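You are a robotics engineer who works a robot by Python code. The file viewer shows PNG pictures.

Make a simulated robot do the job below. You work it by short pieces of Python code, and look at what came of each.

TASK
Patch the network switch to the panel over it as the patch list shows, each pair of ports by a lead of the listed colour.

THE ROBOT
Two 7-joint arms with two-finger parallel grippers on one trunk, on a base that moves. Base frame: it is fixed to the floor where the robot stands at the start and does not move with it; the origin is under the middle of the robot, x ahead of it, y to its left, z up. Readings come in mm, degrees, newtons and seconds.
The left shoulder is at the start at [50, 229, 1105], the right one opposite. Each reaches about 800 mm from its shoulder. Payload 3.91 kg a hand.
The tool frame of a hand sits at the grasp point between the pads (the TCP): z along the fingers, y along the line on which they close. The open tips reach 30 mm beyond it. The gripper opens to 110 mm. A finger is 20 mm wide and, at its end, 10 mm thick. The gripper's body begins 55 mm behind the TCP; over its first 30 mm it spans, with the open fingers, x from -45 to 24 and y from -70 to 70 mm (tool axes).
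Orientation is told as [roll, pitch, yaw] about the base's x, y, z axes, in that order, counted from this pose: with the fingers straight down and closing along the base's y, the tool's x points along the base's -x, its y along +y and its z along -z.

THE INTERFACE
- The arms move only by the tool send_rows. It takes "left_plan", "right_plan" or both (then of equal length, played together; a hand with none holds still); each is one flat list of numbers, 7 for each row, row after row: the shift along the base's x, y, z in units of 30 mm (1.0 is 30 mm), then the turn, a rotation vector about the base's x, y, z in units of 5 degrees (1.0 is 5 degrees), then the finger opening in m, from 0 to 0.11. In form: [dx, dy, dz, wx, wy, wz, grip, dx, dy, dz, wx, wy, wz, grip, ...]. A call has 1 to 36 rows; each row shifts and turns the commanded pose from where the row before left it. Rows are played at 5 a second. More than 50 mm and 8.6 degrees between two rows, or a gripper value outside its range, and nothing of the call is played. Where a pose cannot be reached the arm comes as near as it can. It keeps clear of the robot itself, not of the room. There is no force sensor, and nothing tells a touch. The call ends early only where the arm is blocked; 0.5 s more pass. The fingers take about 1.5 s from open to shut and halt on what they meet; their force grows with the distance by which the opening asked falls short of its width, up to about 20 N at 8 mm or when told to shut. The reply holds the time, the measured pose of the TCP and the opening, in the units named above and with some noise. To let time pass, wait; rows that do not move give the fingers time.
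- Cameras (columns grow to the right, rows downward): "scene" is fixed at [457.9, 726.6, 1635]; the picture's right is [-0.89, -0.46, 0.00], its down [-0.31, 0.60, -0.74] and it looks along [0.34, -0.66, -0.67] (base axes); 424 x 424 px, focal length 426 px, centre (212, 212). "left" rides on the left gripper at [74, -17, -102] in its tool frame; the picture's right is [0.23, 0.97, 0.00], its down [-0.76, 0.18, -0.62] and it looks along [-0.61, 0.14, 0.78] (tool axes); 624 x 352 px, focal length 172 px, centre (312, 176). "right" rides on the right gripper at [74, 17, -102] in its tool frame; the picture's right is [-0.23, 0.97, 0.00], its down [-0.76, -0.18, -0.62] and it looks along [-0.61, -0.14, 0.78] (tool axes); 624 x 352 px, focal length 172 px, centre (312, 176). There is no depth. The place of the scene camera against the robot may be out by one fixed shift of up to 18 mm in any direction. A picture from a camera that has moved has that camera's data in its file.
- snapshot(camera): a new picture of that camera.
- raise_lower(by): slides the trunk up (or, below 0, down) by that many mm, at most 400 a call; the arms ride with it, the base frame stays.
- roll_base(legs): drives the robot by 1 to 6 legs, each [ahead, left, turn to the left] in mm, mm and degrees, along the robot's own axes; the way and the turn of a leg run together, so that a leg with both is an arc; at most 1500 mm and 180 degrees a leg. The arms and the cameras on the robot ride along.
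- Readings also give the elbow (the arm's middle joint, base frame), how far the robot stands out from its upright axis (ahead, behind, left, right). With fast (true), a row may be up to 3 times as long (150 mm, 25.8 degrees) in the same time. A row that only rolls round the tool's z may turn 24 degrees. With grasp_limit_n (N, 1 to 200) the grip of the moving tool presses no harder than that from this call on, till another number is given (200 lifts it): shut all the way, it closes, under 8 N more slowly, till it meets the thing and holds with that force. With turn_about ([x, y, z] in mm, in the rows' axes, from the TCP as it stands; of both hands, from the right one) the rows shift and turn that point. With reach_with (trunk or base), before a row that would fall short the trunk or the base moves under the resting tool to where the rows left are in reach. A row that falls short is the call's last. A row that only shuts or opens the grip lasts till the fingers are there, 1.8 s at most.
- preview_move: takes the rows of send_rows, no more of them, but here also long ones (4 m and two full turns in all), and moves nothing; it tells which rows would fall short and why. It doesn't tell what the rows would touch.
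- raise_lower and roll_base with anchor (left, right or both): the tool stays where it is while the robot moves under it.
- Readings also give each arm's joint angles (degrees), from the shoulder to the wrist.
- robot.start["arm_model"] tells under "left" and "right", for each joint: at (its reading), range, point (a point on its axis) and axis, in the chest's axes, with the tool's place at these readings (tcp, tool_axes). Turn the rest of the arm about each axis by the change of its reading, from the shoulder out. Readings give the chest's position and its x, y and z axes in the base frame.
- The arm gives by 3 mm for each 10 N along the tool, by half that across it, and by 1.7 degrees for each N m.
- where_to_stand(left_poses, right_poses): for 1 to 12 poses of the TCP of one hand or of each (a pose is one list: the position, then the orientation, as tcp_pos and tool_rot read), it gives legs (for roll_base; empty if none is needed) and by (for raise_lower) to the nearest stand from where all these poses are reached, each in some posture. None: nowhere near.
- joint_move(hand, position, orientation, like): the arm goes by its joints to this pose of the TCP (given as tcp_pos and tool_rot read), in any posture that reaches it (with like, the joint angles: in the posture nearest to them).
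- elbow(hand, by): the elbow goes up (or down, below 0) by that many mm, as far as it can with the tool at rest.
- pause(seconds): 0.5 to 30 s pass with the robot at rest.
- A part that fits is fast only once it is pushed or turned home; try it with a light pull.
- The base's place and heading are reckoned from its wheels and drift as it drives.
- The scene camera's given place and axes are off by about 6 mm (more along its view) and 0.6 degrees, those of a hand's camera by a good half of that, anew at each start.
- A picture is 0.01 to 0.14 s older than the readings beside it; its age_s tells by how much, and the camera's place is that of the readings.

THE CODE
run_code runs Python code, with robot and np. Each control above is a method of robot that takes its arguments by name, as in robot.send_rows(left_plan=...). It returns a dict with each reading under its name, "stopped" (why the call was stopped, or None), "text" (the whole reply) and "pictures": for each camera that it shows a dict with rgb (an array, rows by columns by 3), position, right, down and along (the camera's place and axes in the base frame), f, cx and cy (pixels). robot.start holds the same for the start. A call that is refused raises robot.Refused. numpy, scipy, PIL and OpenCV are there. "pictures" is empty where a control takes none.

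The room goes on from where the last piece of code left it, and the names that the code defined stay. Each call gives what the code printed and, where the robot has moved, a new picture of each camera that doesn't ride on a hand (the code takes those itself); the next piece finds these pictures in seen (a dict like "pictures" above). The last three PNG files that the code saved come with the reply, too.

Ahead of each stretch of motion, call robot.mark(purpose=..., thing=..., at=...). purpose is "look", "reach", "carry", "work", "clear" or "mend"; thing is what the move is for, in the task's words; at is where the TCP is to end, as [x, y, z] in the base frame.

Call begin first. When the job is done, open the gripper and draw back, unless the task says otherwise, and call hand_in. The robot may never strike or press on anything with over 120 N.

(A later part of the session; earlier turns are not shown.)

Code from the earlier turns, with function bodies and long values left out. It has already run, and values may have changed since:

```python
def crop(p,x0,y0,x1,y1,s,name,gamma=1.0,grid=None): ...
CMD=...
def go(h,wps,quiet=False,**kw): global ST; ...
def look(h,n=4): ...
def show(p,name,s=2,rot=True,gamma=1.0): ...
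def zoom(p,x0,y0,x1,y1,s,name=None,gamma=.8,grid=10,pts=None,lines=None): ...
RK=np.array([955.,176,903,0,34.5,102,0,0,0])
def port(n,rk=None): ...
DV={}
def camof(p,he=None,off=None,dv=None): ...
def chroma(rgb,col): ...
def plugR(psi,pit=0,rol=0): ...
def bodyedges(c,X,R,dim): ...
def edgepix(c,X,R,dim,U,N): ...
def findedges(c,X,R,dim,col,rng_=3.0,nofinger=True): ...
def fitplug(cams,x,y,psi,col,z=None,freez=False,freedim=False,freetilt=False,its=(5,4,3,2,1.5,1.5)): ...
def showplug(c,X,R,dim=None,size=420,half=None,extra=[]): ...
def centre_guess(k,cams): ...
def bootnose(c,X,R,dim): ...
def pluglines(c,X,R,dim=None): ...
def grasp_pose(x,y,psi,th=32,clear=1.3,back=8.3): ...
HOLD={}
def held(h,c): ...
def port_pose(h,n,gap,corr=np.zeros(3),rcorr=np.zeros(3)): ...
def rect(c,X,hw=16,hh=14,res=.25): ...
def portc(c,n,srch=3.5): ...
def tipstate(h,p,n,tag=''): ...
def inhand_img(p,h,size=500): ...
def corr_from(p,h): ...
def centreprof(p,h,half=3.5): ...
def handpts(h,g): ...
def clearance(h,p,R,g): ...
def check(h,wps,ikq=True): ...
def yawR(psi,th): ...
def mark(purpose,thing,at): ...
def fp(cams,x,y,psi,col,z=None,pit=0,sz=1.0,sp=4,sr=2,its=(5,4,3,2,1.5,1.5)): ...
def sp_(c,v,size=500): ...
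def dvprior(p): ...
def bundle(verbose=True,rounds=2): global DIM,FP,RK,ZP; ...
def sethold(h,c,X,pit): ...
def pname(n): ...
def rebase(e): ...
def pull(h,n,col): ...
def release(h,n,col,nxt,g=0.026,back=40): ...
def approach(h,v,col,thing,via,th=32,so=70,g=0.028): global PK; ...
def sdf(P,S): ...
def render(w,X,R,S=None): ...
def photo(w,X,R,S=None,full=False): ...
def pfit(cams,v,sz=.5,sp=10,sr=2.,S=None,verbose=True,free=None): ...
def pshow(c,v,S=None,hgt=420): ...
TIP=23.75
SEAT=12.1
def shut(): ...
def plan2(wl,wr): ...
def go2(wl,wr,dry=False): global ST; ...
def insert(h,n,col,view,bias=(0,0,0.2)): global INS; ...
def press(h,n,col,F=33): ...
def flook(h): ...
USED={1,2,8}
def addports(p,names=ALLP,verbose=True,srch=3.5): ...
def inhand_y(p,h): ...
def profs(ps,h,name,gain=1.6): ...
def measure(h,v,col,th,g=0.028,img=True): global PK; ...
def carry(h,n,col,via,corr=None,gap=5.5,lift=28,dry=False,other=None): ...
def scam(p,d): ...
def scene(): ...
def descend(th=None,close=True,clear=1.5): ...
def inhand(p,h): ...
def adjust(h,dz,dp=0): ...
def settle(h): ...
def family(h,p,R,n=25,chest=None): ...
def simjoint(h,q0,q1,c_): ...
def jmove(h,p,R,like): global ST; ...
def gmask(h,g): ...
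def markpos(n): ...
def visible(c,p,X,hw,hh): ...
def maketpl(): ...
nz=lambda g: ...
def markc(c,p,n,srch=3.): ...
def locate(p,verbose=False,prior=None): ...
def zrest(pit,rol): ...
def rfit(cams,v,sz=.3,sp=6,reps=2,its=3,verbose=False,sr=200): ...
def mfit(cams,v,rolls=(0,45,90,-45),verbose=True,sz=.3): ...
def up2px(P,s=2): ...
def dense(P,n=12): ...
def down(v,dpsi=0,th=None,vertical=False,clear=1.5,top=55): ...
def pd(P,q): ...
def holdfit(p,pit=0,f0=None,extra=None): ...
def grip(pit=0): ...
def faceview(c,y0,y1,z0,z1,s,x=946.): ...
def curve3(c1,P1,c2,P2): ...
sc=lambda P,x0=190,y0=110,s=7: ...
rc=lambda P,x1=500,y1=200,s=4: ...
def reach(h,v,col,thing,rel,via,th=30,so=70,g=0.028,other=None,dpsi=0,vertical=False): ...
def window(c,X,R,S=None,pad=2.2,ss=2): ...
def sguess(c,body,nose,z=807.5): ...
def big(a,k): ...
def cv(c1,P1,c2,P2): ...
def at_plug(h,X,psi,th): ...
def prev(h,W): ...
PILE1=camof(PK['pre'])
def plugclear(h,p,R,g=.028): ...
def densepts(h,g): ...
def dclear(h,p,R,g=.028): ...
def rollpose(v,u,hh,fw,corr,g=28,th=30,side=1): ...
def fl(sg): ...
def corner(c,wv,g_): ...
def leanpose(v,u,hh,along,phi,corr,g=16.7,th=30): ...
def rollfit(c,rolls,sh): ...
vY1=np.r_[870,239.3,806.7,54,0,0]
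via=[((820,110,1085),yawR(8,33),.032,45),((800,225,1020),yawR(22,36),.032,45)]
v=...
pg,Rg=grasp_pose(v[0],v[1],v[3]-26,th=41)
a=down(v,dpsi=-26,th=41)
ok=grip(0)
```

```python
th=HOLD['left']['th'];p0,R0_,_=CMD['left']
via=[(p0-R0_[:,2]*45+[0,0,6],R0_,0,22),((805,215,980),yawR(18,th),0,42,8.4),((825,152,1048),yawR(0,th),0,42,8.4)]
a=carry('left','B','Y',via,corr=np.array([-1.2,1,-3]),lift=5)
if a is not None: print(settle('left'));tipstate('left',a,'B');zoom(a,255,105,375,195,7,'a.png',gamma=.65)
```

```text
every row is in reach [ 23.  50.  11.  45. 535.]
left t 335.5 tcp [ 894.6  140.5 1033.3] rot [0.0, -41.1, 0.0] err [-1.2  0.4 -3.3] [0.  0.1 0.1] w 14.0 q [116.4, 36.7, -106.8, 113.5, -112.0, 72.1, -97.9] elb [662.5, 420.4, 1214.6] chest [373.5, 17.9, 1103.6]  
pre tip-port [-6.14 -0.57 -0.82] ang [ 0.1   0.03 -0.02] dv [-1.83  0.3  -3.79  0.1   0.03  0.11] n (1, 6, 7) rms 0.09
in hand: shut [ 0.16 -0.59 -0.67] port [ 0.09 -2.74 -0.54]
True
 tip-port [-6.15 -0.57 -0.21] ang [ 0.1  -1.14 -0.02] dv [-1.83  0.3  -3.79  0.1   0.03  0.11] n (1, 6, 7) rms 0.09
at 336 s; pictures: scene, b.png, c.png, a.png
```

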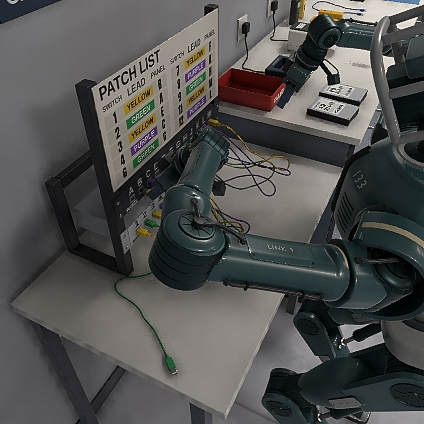

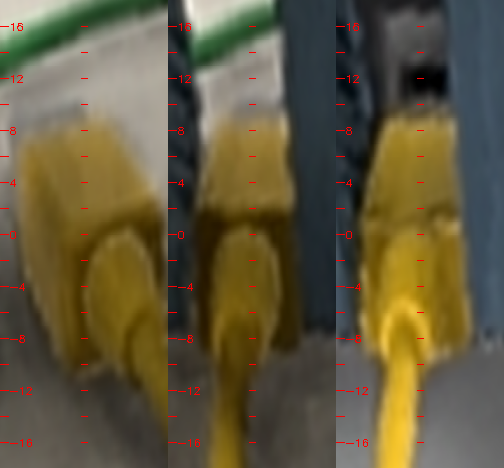

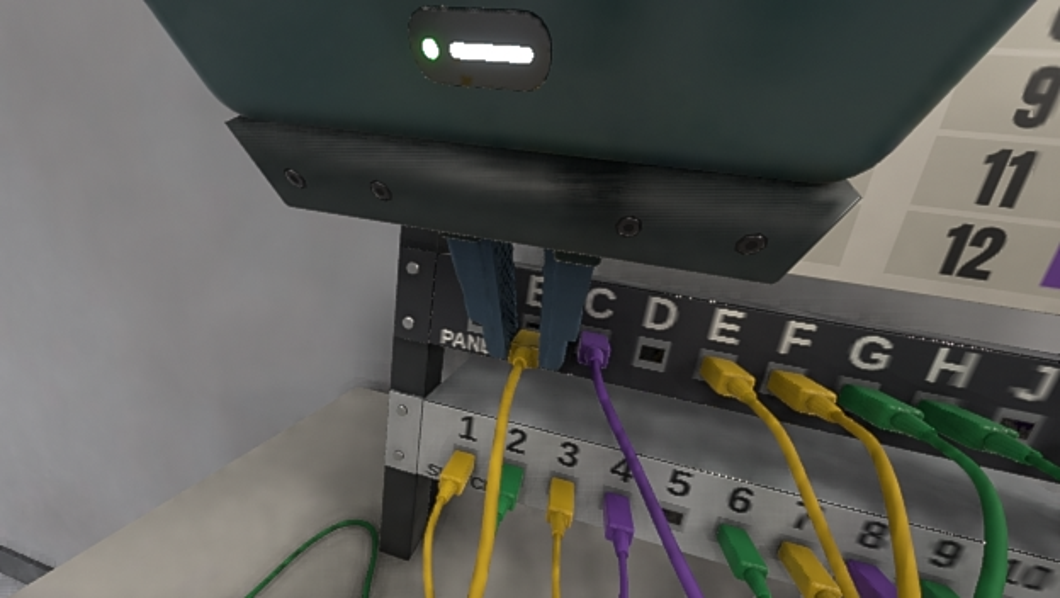

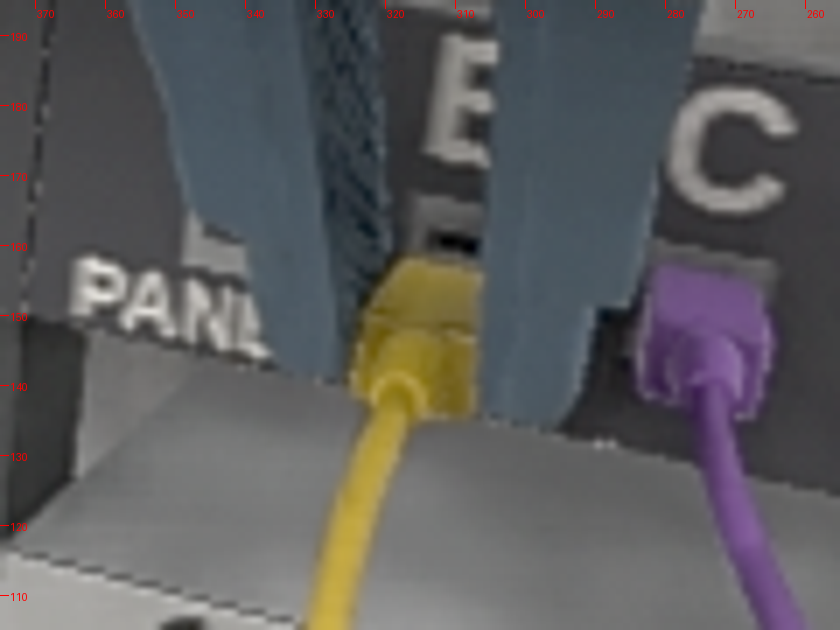

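```python
ok=insert('left','B','Y',a,bias=(0,.2,.1));print(ok)
profs(INS['views'],'left','b.png');zoom(INS['views'][-1],255,105,375,195,7,'a.png',gamma=.65)
S=scene();crop(S,150,345,190,385,16,'c.png',gamma=.75,grid=5)
```

```text
fed tip-port [3.19 0.21 1.32] ang [ 0.06  0.04 -0.04] dv [-5.13  0.31 -1.96  0.06  0.04  0.09] n (1, 7, 8) rms 0.1
home tip-port [9.56 0.12 1.04] ang [ 0.16  0.45 -0.14] dv [-11.18   0.25  -1.5    0.16   0.45  -0.01] n (2, 7, 9) rms 0.11
force about 45 N
CHECK: not home
False
at 338 s; pictures: scene, b.png, a.png, c.png
```

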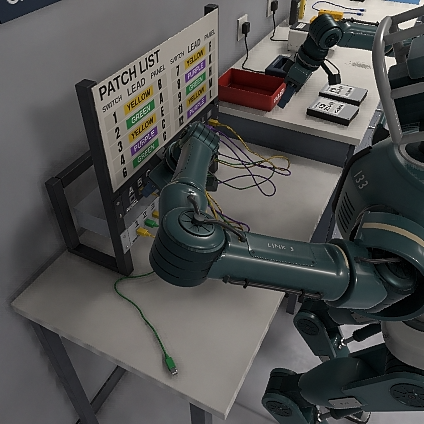

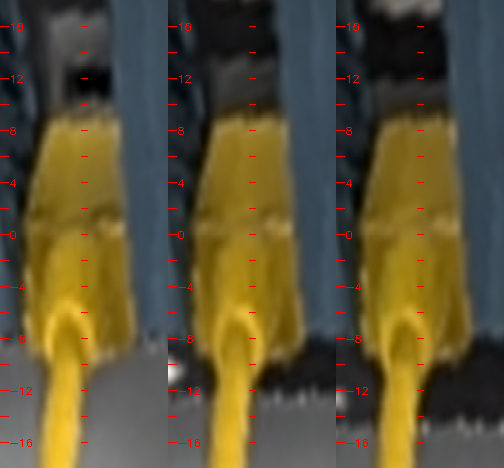

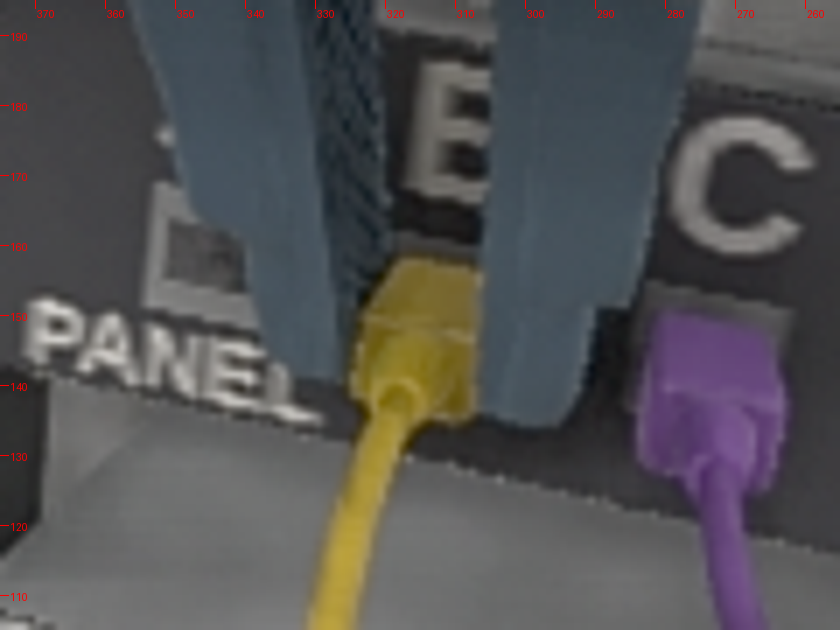

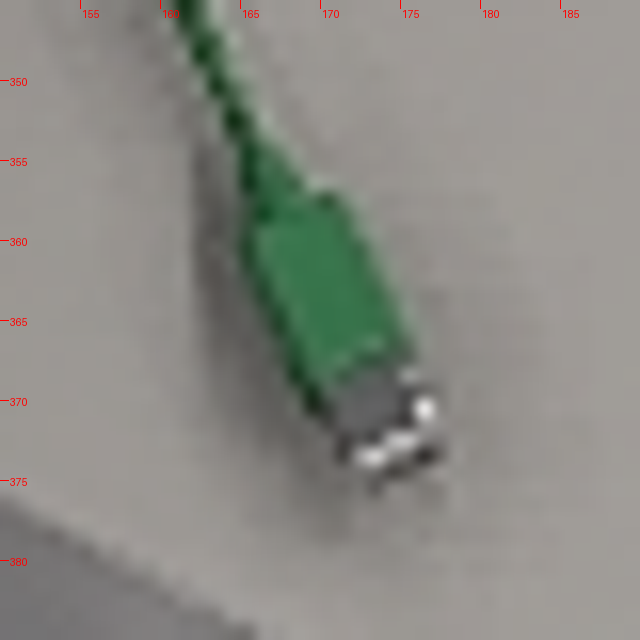

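```python
ok=pull('left','B','Y')
profs(INS['views'][-2:],'left','b.png')
vG=sguess(S,(170,363.3),(173.8,371))
via=[((815,230,1060),yawR(35,32),.028,45,8.4),((790,320,1000),yawR(100,28),.028,45,8.4)]
pg,Rg=grasp_pose(vG[0],vG[1],vG[3],th=30)
prev('left',release('left',0,'G',[])+via+[(pg-Rg[:,2]*70,Rg,.028),(pg,Rg,.028)])
```

```text
pull tip-port [9.41 0.12 1.12] ang [ 0.09 -0.33 -0.05] dv [-0.4   0.18 -4.54  0.09 -0.33  0.09] n (2, 6, 8) rms 0.1
HOLDS 0.15 t 339.2 w 14.0
[736.2 388.7 807.5 145.2   2.    0. ]
25 every row is in reach [  9.  36.   2.  63. 537.]
at 339 s; pictures: scene, b.png
```

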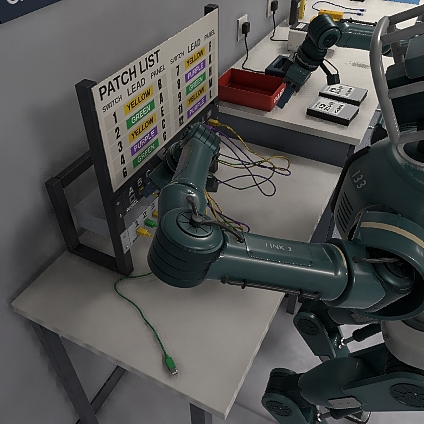

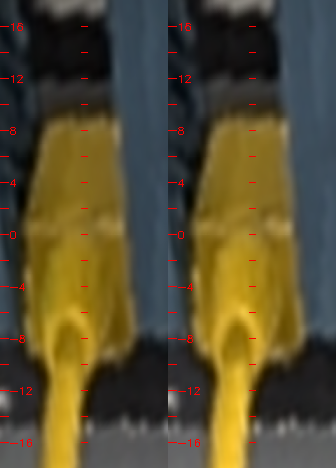

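```python
USED.add('B')
v=reach('left',vG,'G','free plug of the green lead of switch port 2','yellow plug in panel port B',via,th=30)
print(v)
```

```text
every row is in reach [ 30.  38.   2.  63. 541.]
left t 345.0 tcp [777.4 359.9 891.5] rot [-0.1, -29.8, 145.4] err [-0.3  0.  -2. ] [-0.  -0.2  0.1] w 27.7 q [108.1, 50.5, -124.2, 96.7, -77.1, 98.8, 6.1] elb [631.0, 478.1, 1159.4] chest [373.9, 19.7, 1104.7]  
plug [737.9 389.3 806.7 145.5   2.2  -0.1] n 37 rms 0.3
[737.5 389.5 806.3 144.2   0.2   0.2] | roll,score: [(0, 0.8), (7, 0.86), (87, 1.06), (-25, 1.2)]
[737.47189587 389.53715621 806.33381954 144.20418038   0.17481744   0.17602838]
at 345 s; pictures: scene, b.png, a.png
```

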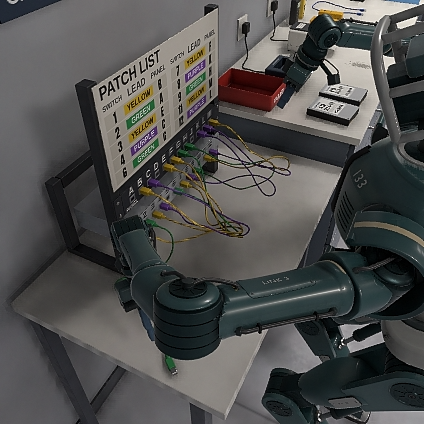

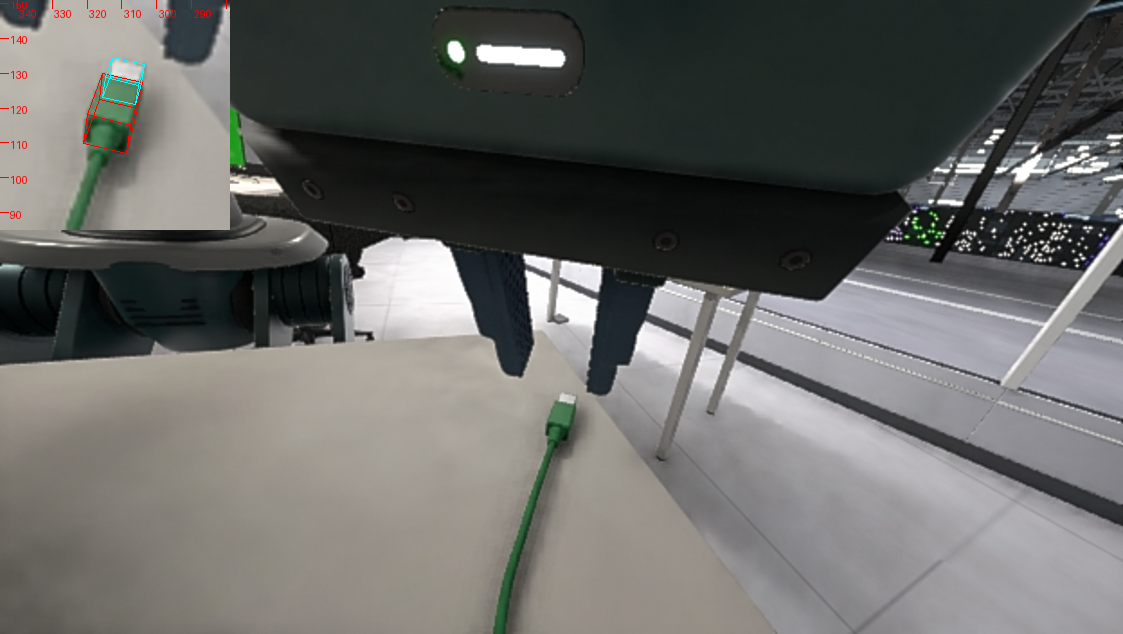

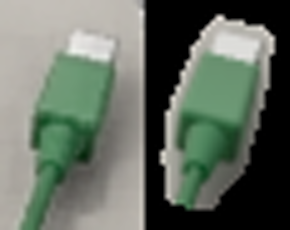

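```python
ok=descend();print(ok,HOLD['left'])
if ok:
    th=HOLD['left']['th']
    via=[((752,350,990),yawR(112,th),0,42,8.4),((765,280,1085),yawR(48,th),0,42,8.4),((815,185,1065),yawR(3,th),0,42,8.4)]
    a=carry('left','A','G',via,corr=np.array([-1.3,.8,-3]))
    if a is not None: print(settle('left'));tipstate('left',a,'A');zoom(a,255,105,375,195,7,'a.png',gamma=.65)
```

```text
pfit [737.45 389.54 806.33 144.2   -0.01   0.02] rms 0.78
left t 346.1 tcp [748.2 379.7 831.9] rot [-0.1, -30.0, 144.6] err [-2.   0.  -3.6] [ 0.1 -0.1  0.4] w 27.7 q [102.5, 54.3, -127.0, 100.1, -83.5, 92.2, 6.5] elb [616.6, 490.7, 1134.1] chest [373.8, 19.6, 1104.7]  
plug [736.6 390.3 806.5 145.4  -0.8  -2.1] n 47 rms 0.31
pfit [736.17 390.4  806.42 143.75  -0.54  -0.32] rms 1.07
hold [-1.4  -0.63 31.49] th 29.5
yaw off -0.7 ok True
width 14.2
True {'X': array([-1.39629787,  0.3       , 31.48674819]), 'th': np.float64(29.45272673685537), 'y': np.float64(-0.6301548171046881)}
every row is in reach [ 21.  32.  19.  80. 571.]
left t 352.6 tcp [ 898.8  174.7 1036.5] rot [-0.3, -29.2, 0.3] err [-2.8  0.4 -2.2] [-0.3  0.3  0.3] w 14.2 q [115.5, 40.3, -104.3, 105.8, -97.4, 74.6, -112.9] elb [654.7, 432.1, 1207.5] chest [374.8, 18.7, 1105.5]  
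pre tip-port [-7.3  -0.18  0.02] ang [-0.2   0.08 -0.01] dv [-3.06  0.63 -2.93 -0.2   0.08  0.13] n (1, 6, 7) rms 0.06
in hand: shut [-0.71 -0.96  0.1 ] port [-0.85 -2.67 -0.12]
True
 tip-port [-7.31 -0.18 -0.24] ang [-0.2  -1.19 -0.  ] dv [-3.06  0.63 -2.93 -0.2   0.08  0.13] n (1, 6, 7) rms 0.06
at 353 s; pictures: scene, b.png, c.png, a.png
```

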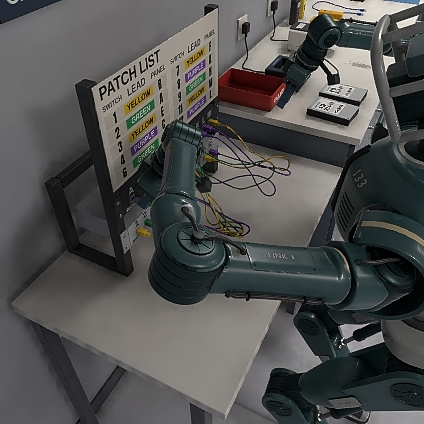

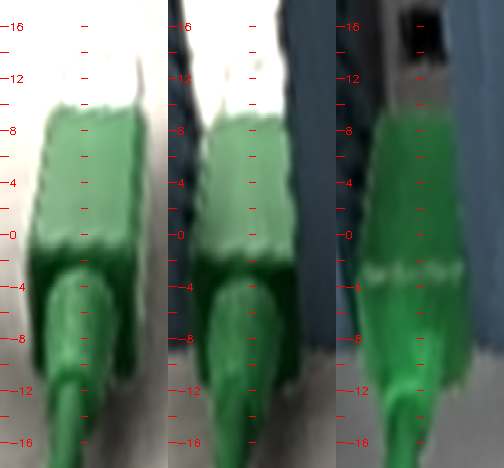

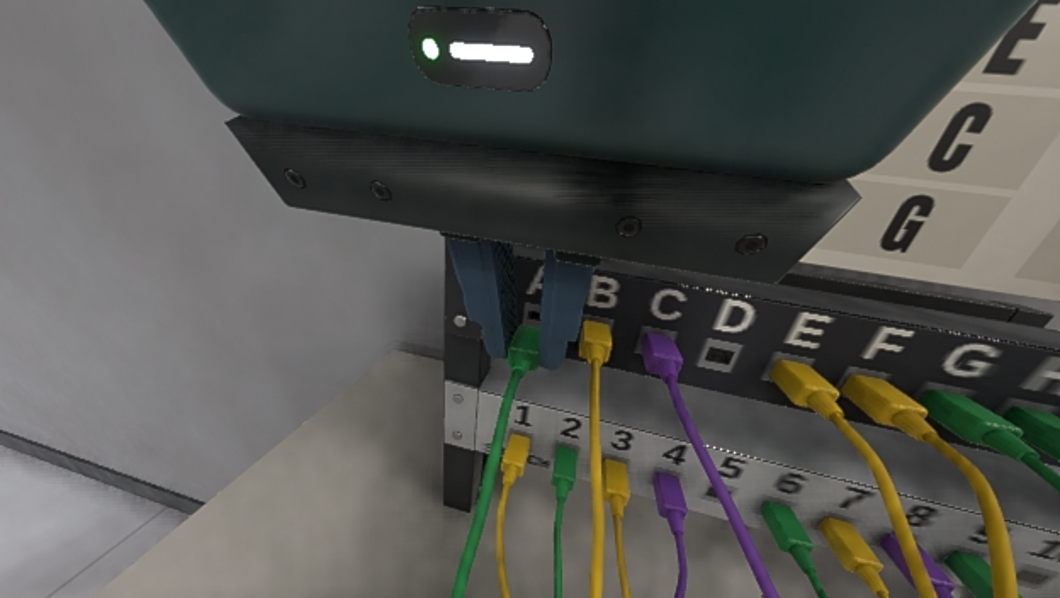

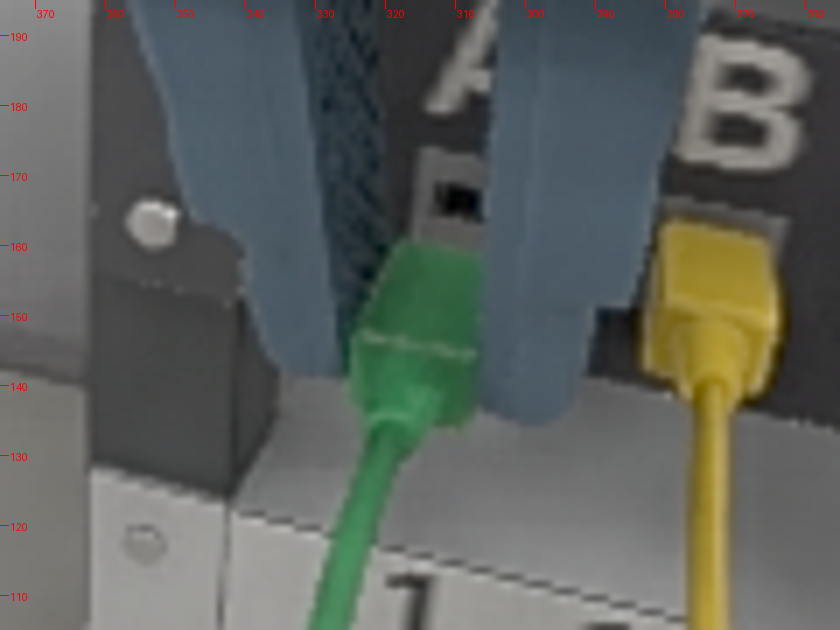

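```python
ok=insert('left','A','G',a,bias=(0,0,.1));print(ok)
profs(INS['views'],'left','b.png');zoom(INS['views'][-1],255,105,375,195,7,'a.png',gamma=.65)
```

```text
fed tip-port [ 5.33 -0.11 -0.03] ang [-0.14  0.13  0.04] dv [-4.21  0.41 -2.49 -0.14  0.13  0.17] n (1, 5, 6) rms 0.06
home tip-port [12.07  0.16  0.01] ang [-0.1   0.41 -0.01] dv [-8.98  0.78 -0.96 -0.09  0.41  0.13] n (1, 4, 5) rms 0.06
force about 33 N
pull tip-port [12.35  0.05 -0.11] ang [-0.13  0.16  0.06] dv [-1.21  0.63 -3.38 -0.13  0.16  0.2 ] n (1, 4, 5) rms 0.04
HOLDS -0.28 t 356.0 w 14.2
True
at 356 s; pictures: scene, b.png, a.png
```

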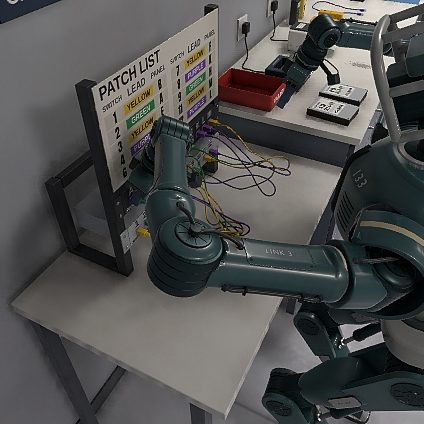

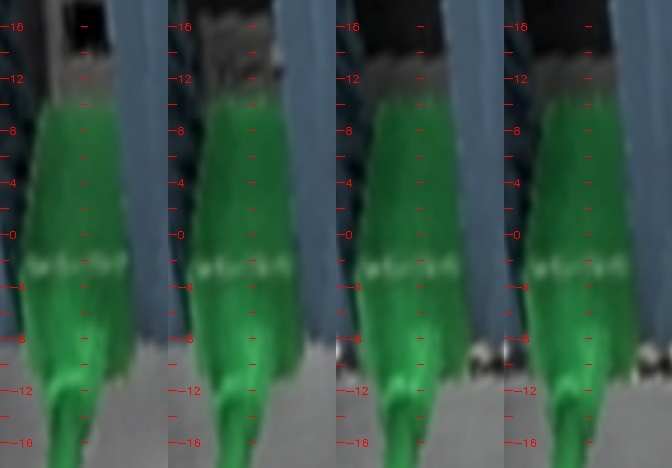

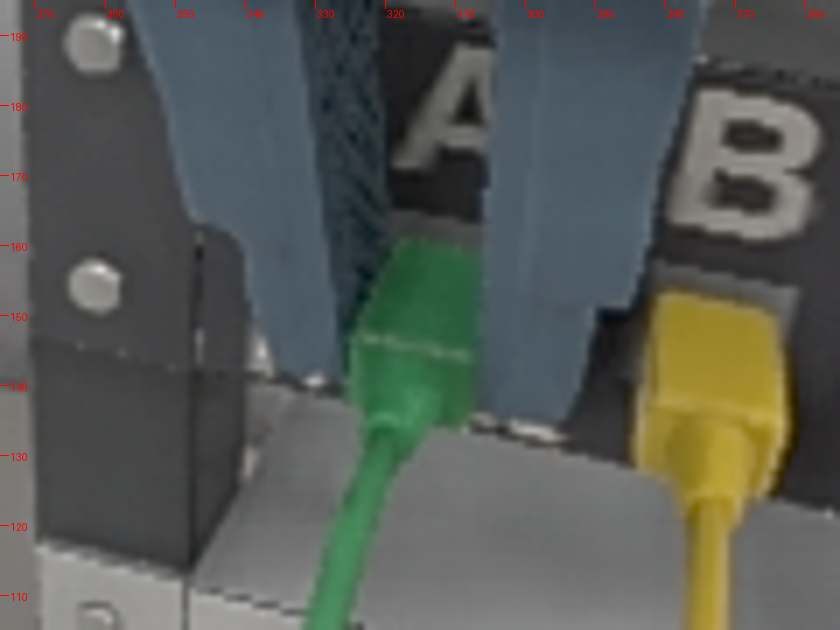

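```python
USED.add('A')
W=release('left',0,'G',[((765,215,1105),yawR(0,4),.05,36,8)])
prev('left',W)
mark('clear','green plug in panel port A',W[-1][0])
r=go('left',W)
lv=look('left',6);DV[lv['id']]=dvprior(lv);show(lv,'a.png',2)
zoom(lv,90,0,400,175,4.5,'b.png',gamma=.7)
S=scene();crop(S,100,100,310,290,6,'c.png',gamma=.7,grid=10)
```

```text
8 every row is in reach [  3.  12. 209. 275. 572.]
left t 358.3 tcp [ 763.2  214.6 1102.8] rot [-0.3, -4.1, 0.0] err [-1.8 -0.4 -2.2] [-0.3 -0.1 -0. ] w 50.3 q [126.3, 49.4, -97.8, 111.7, -64.1, 97.7, -117.3] elb [603.1, 471.5, 1233.6] chest [375.4, 19.1, 1105.8]
at 358 s; pictures: scene, a.png, b.png, c.png
```

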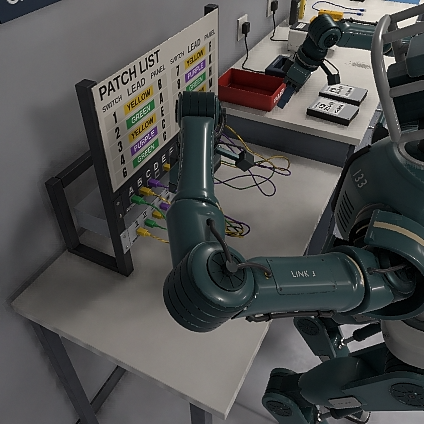

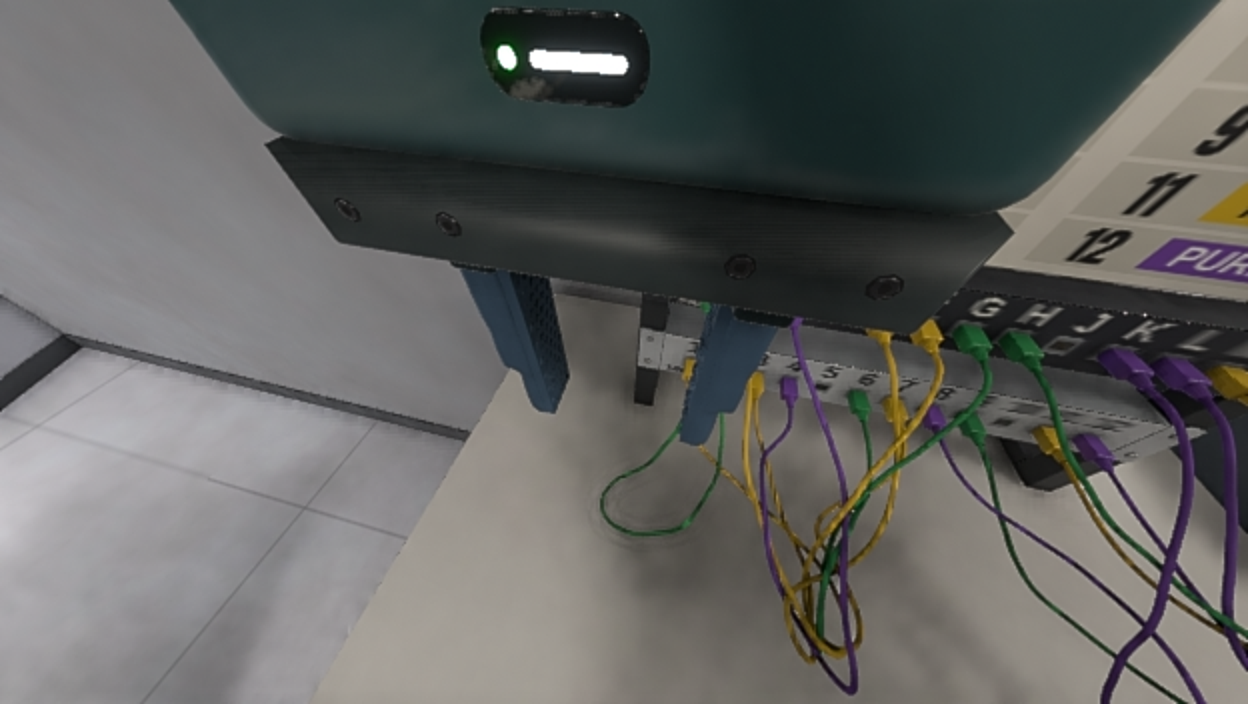

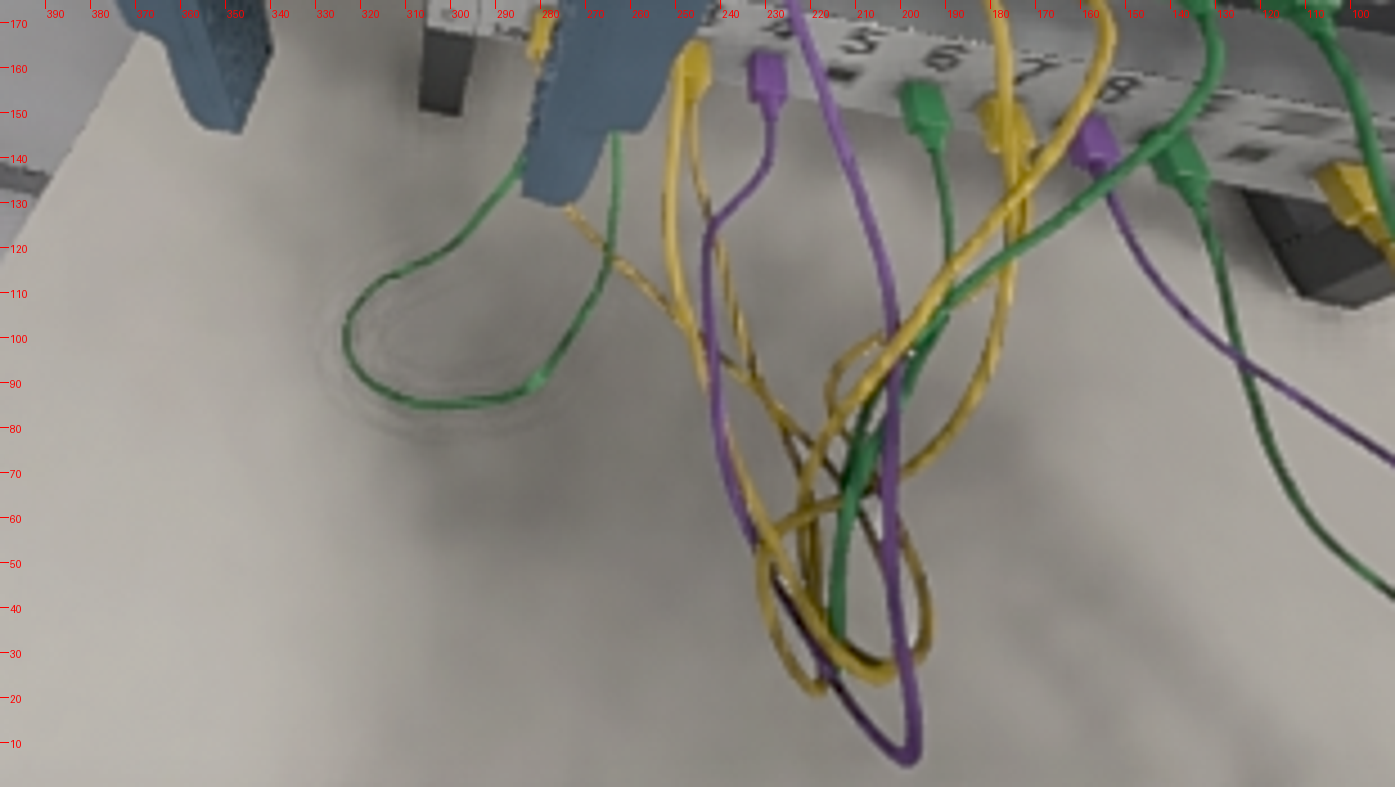

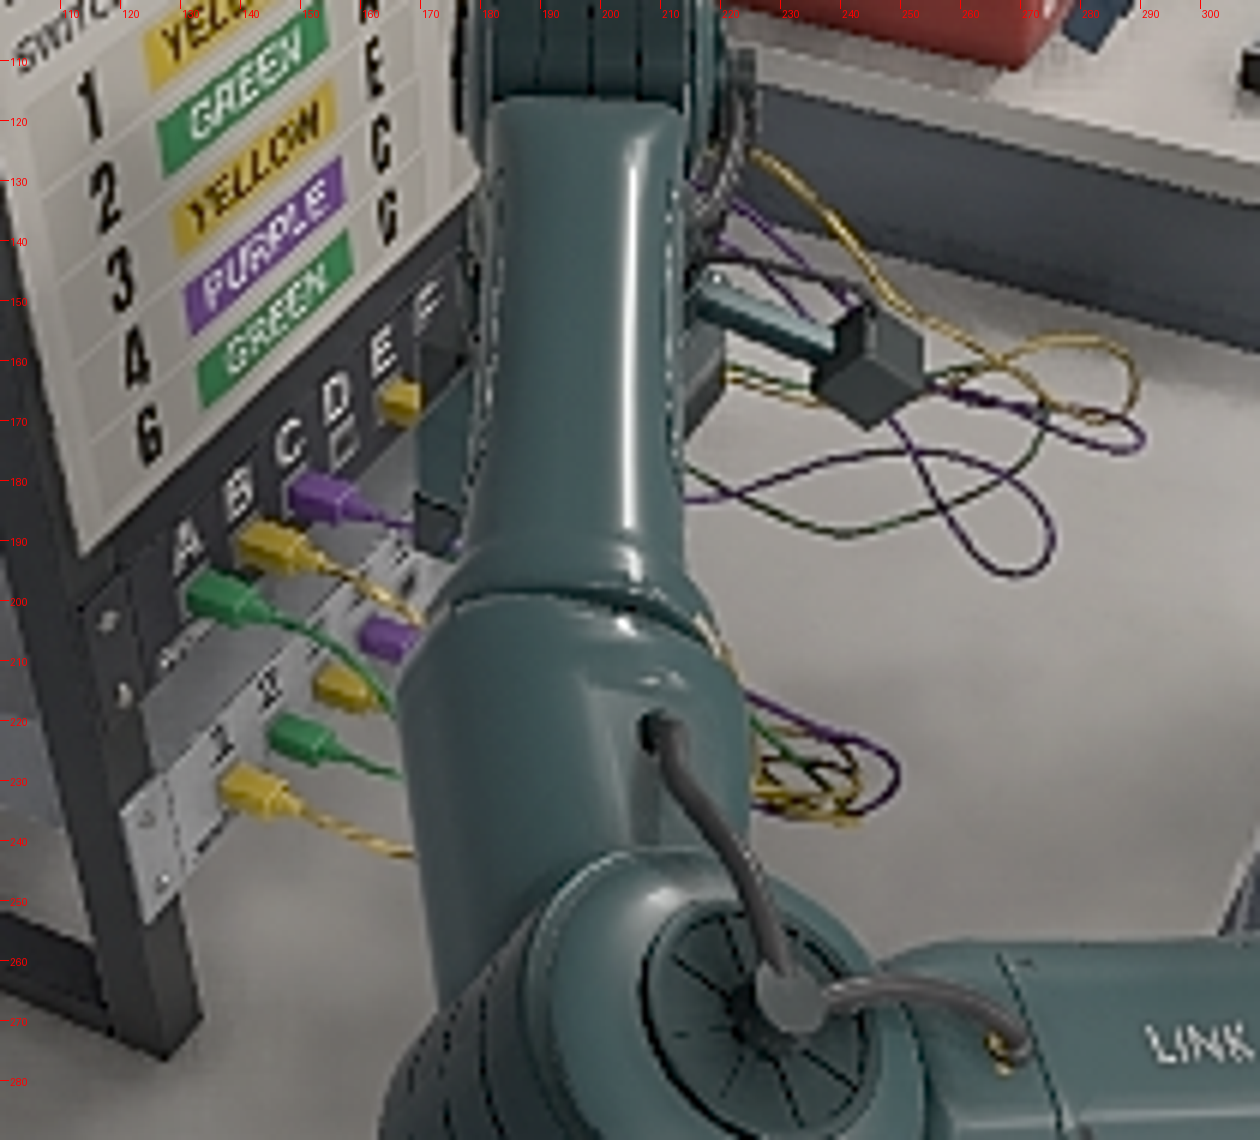

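```python
rv=look('right',6);DV[rv['id']]=dvprior(rv)
for p in (lv,rv):
    try: locate(p,prior=dvprior(p));print(p['cam'],DV[p['id']].round(1),p.get('nports'),p.get('rms'))
    except Exception as e: print(e);DV[p['id']]=dvprior(p)
def seatlines(c):
    L=[]
    for n in USED:
        Rk=plugR(RK[3]);X=port(n)+Rk@np.array([SEAT-TIP,0,0]);L+=[l_ for l_ in pluglines(c,X,Rk) if l_[1]==(255,0,0)]
    return L
zoom(rv,345,60,624,195,5,'a.png',gamma=.65,lines=seatlines(camof(rv)))
zoom(lv,0,100,300,205,4.7,'b.png',gamma=.65,lines=seatlines(camof(lv)))
zoom(PILE1,0,0,300,175,4.6,'c.png',gamma=.6)
```

```text
left [-2.5 -1.  -2.2 -0.4 -0.1 -0. ] (2, 2, 4) 0.07949793792784104
right [-1.2 -0.5 -1.5  0.2  0.  -0.2] (2, 4, 6) 0.05291977759875264
at 358 s; pictures: a.png, b.png, c.png
```

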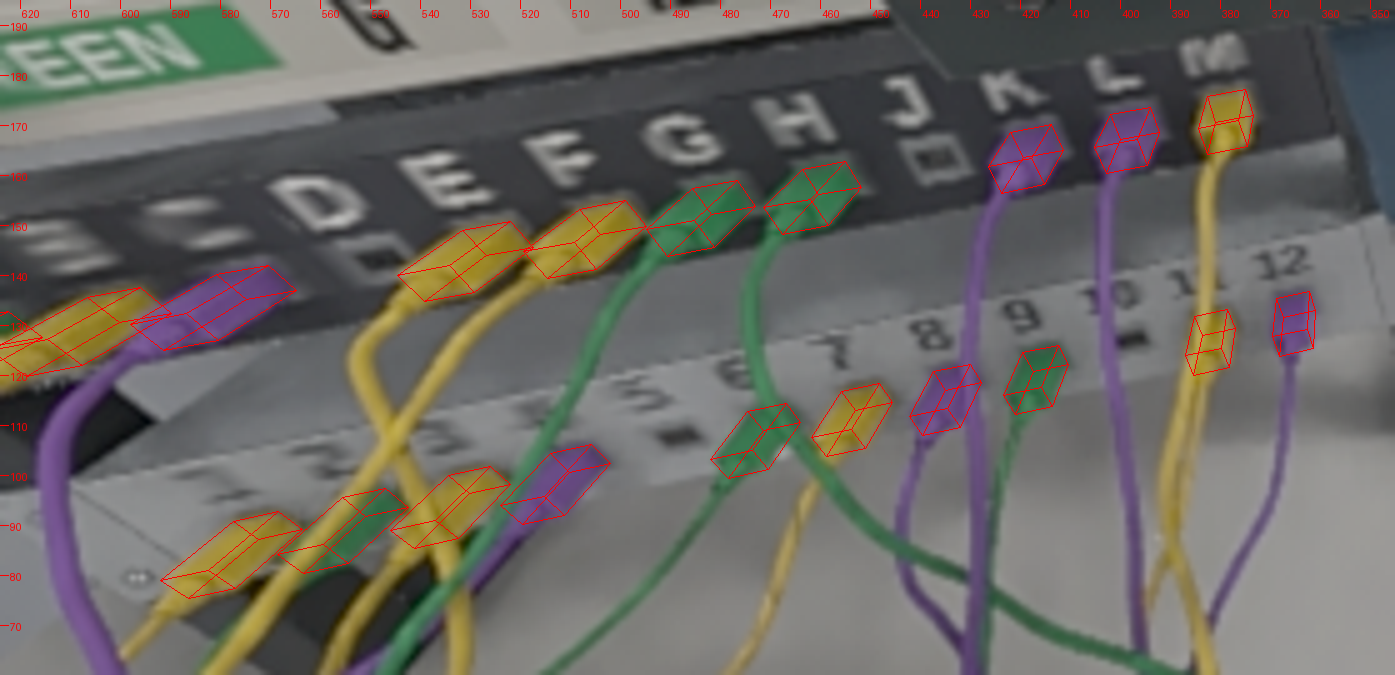

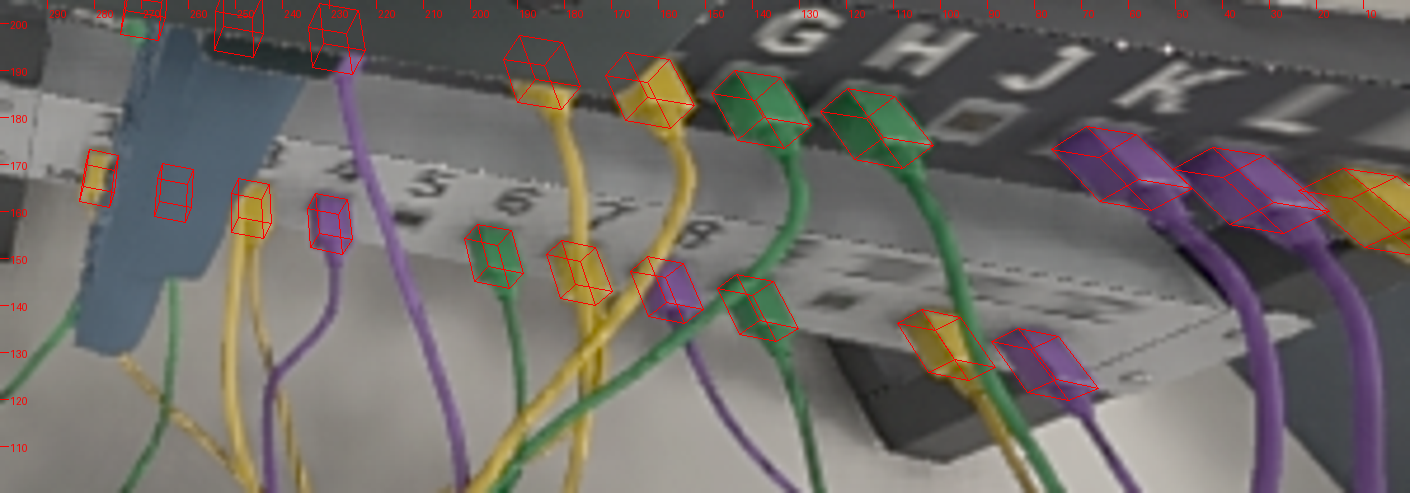

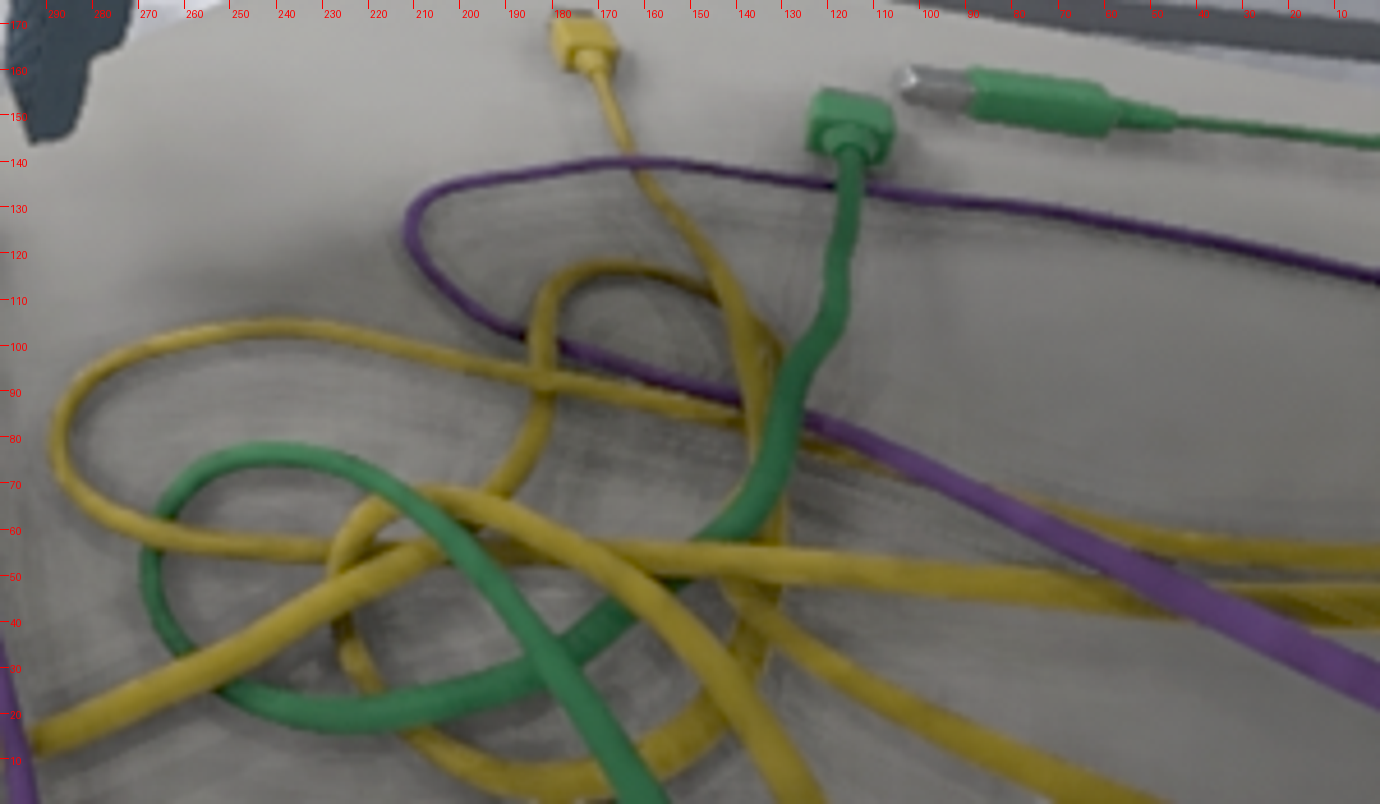

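Request:
hand_in()

```text
Handed in.
```

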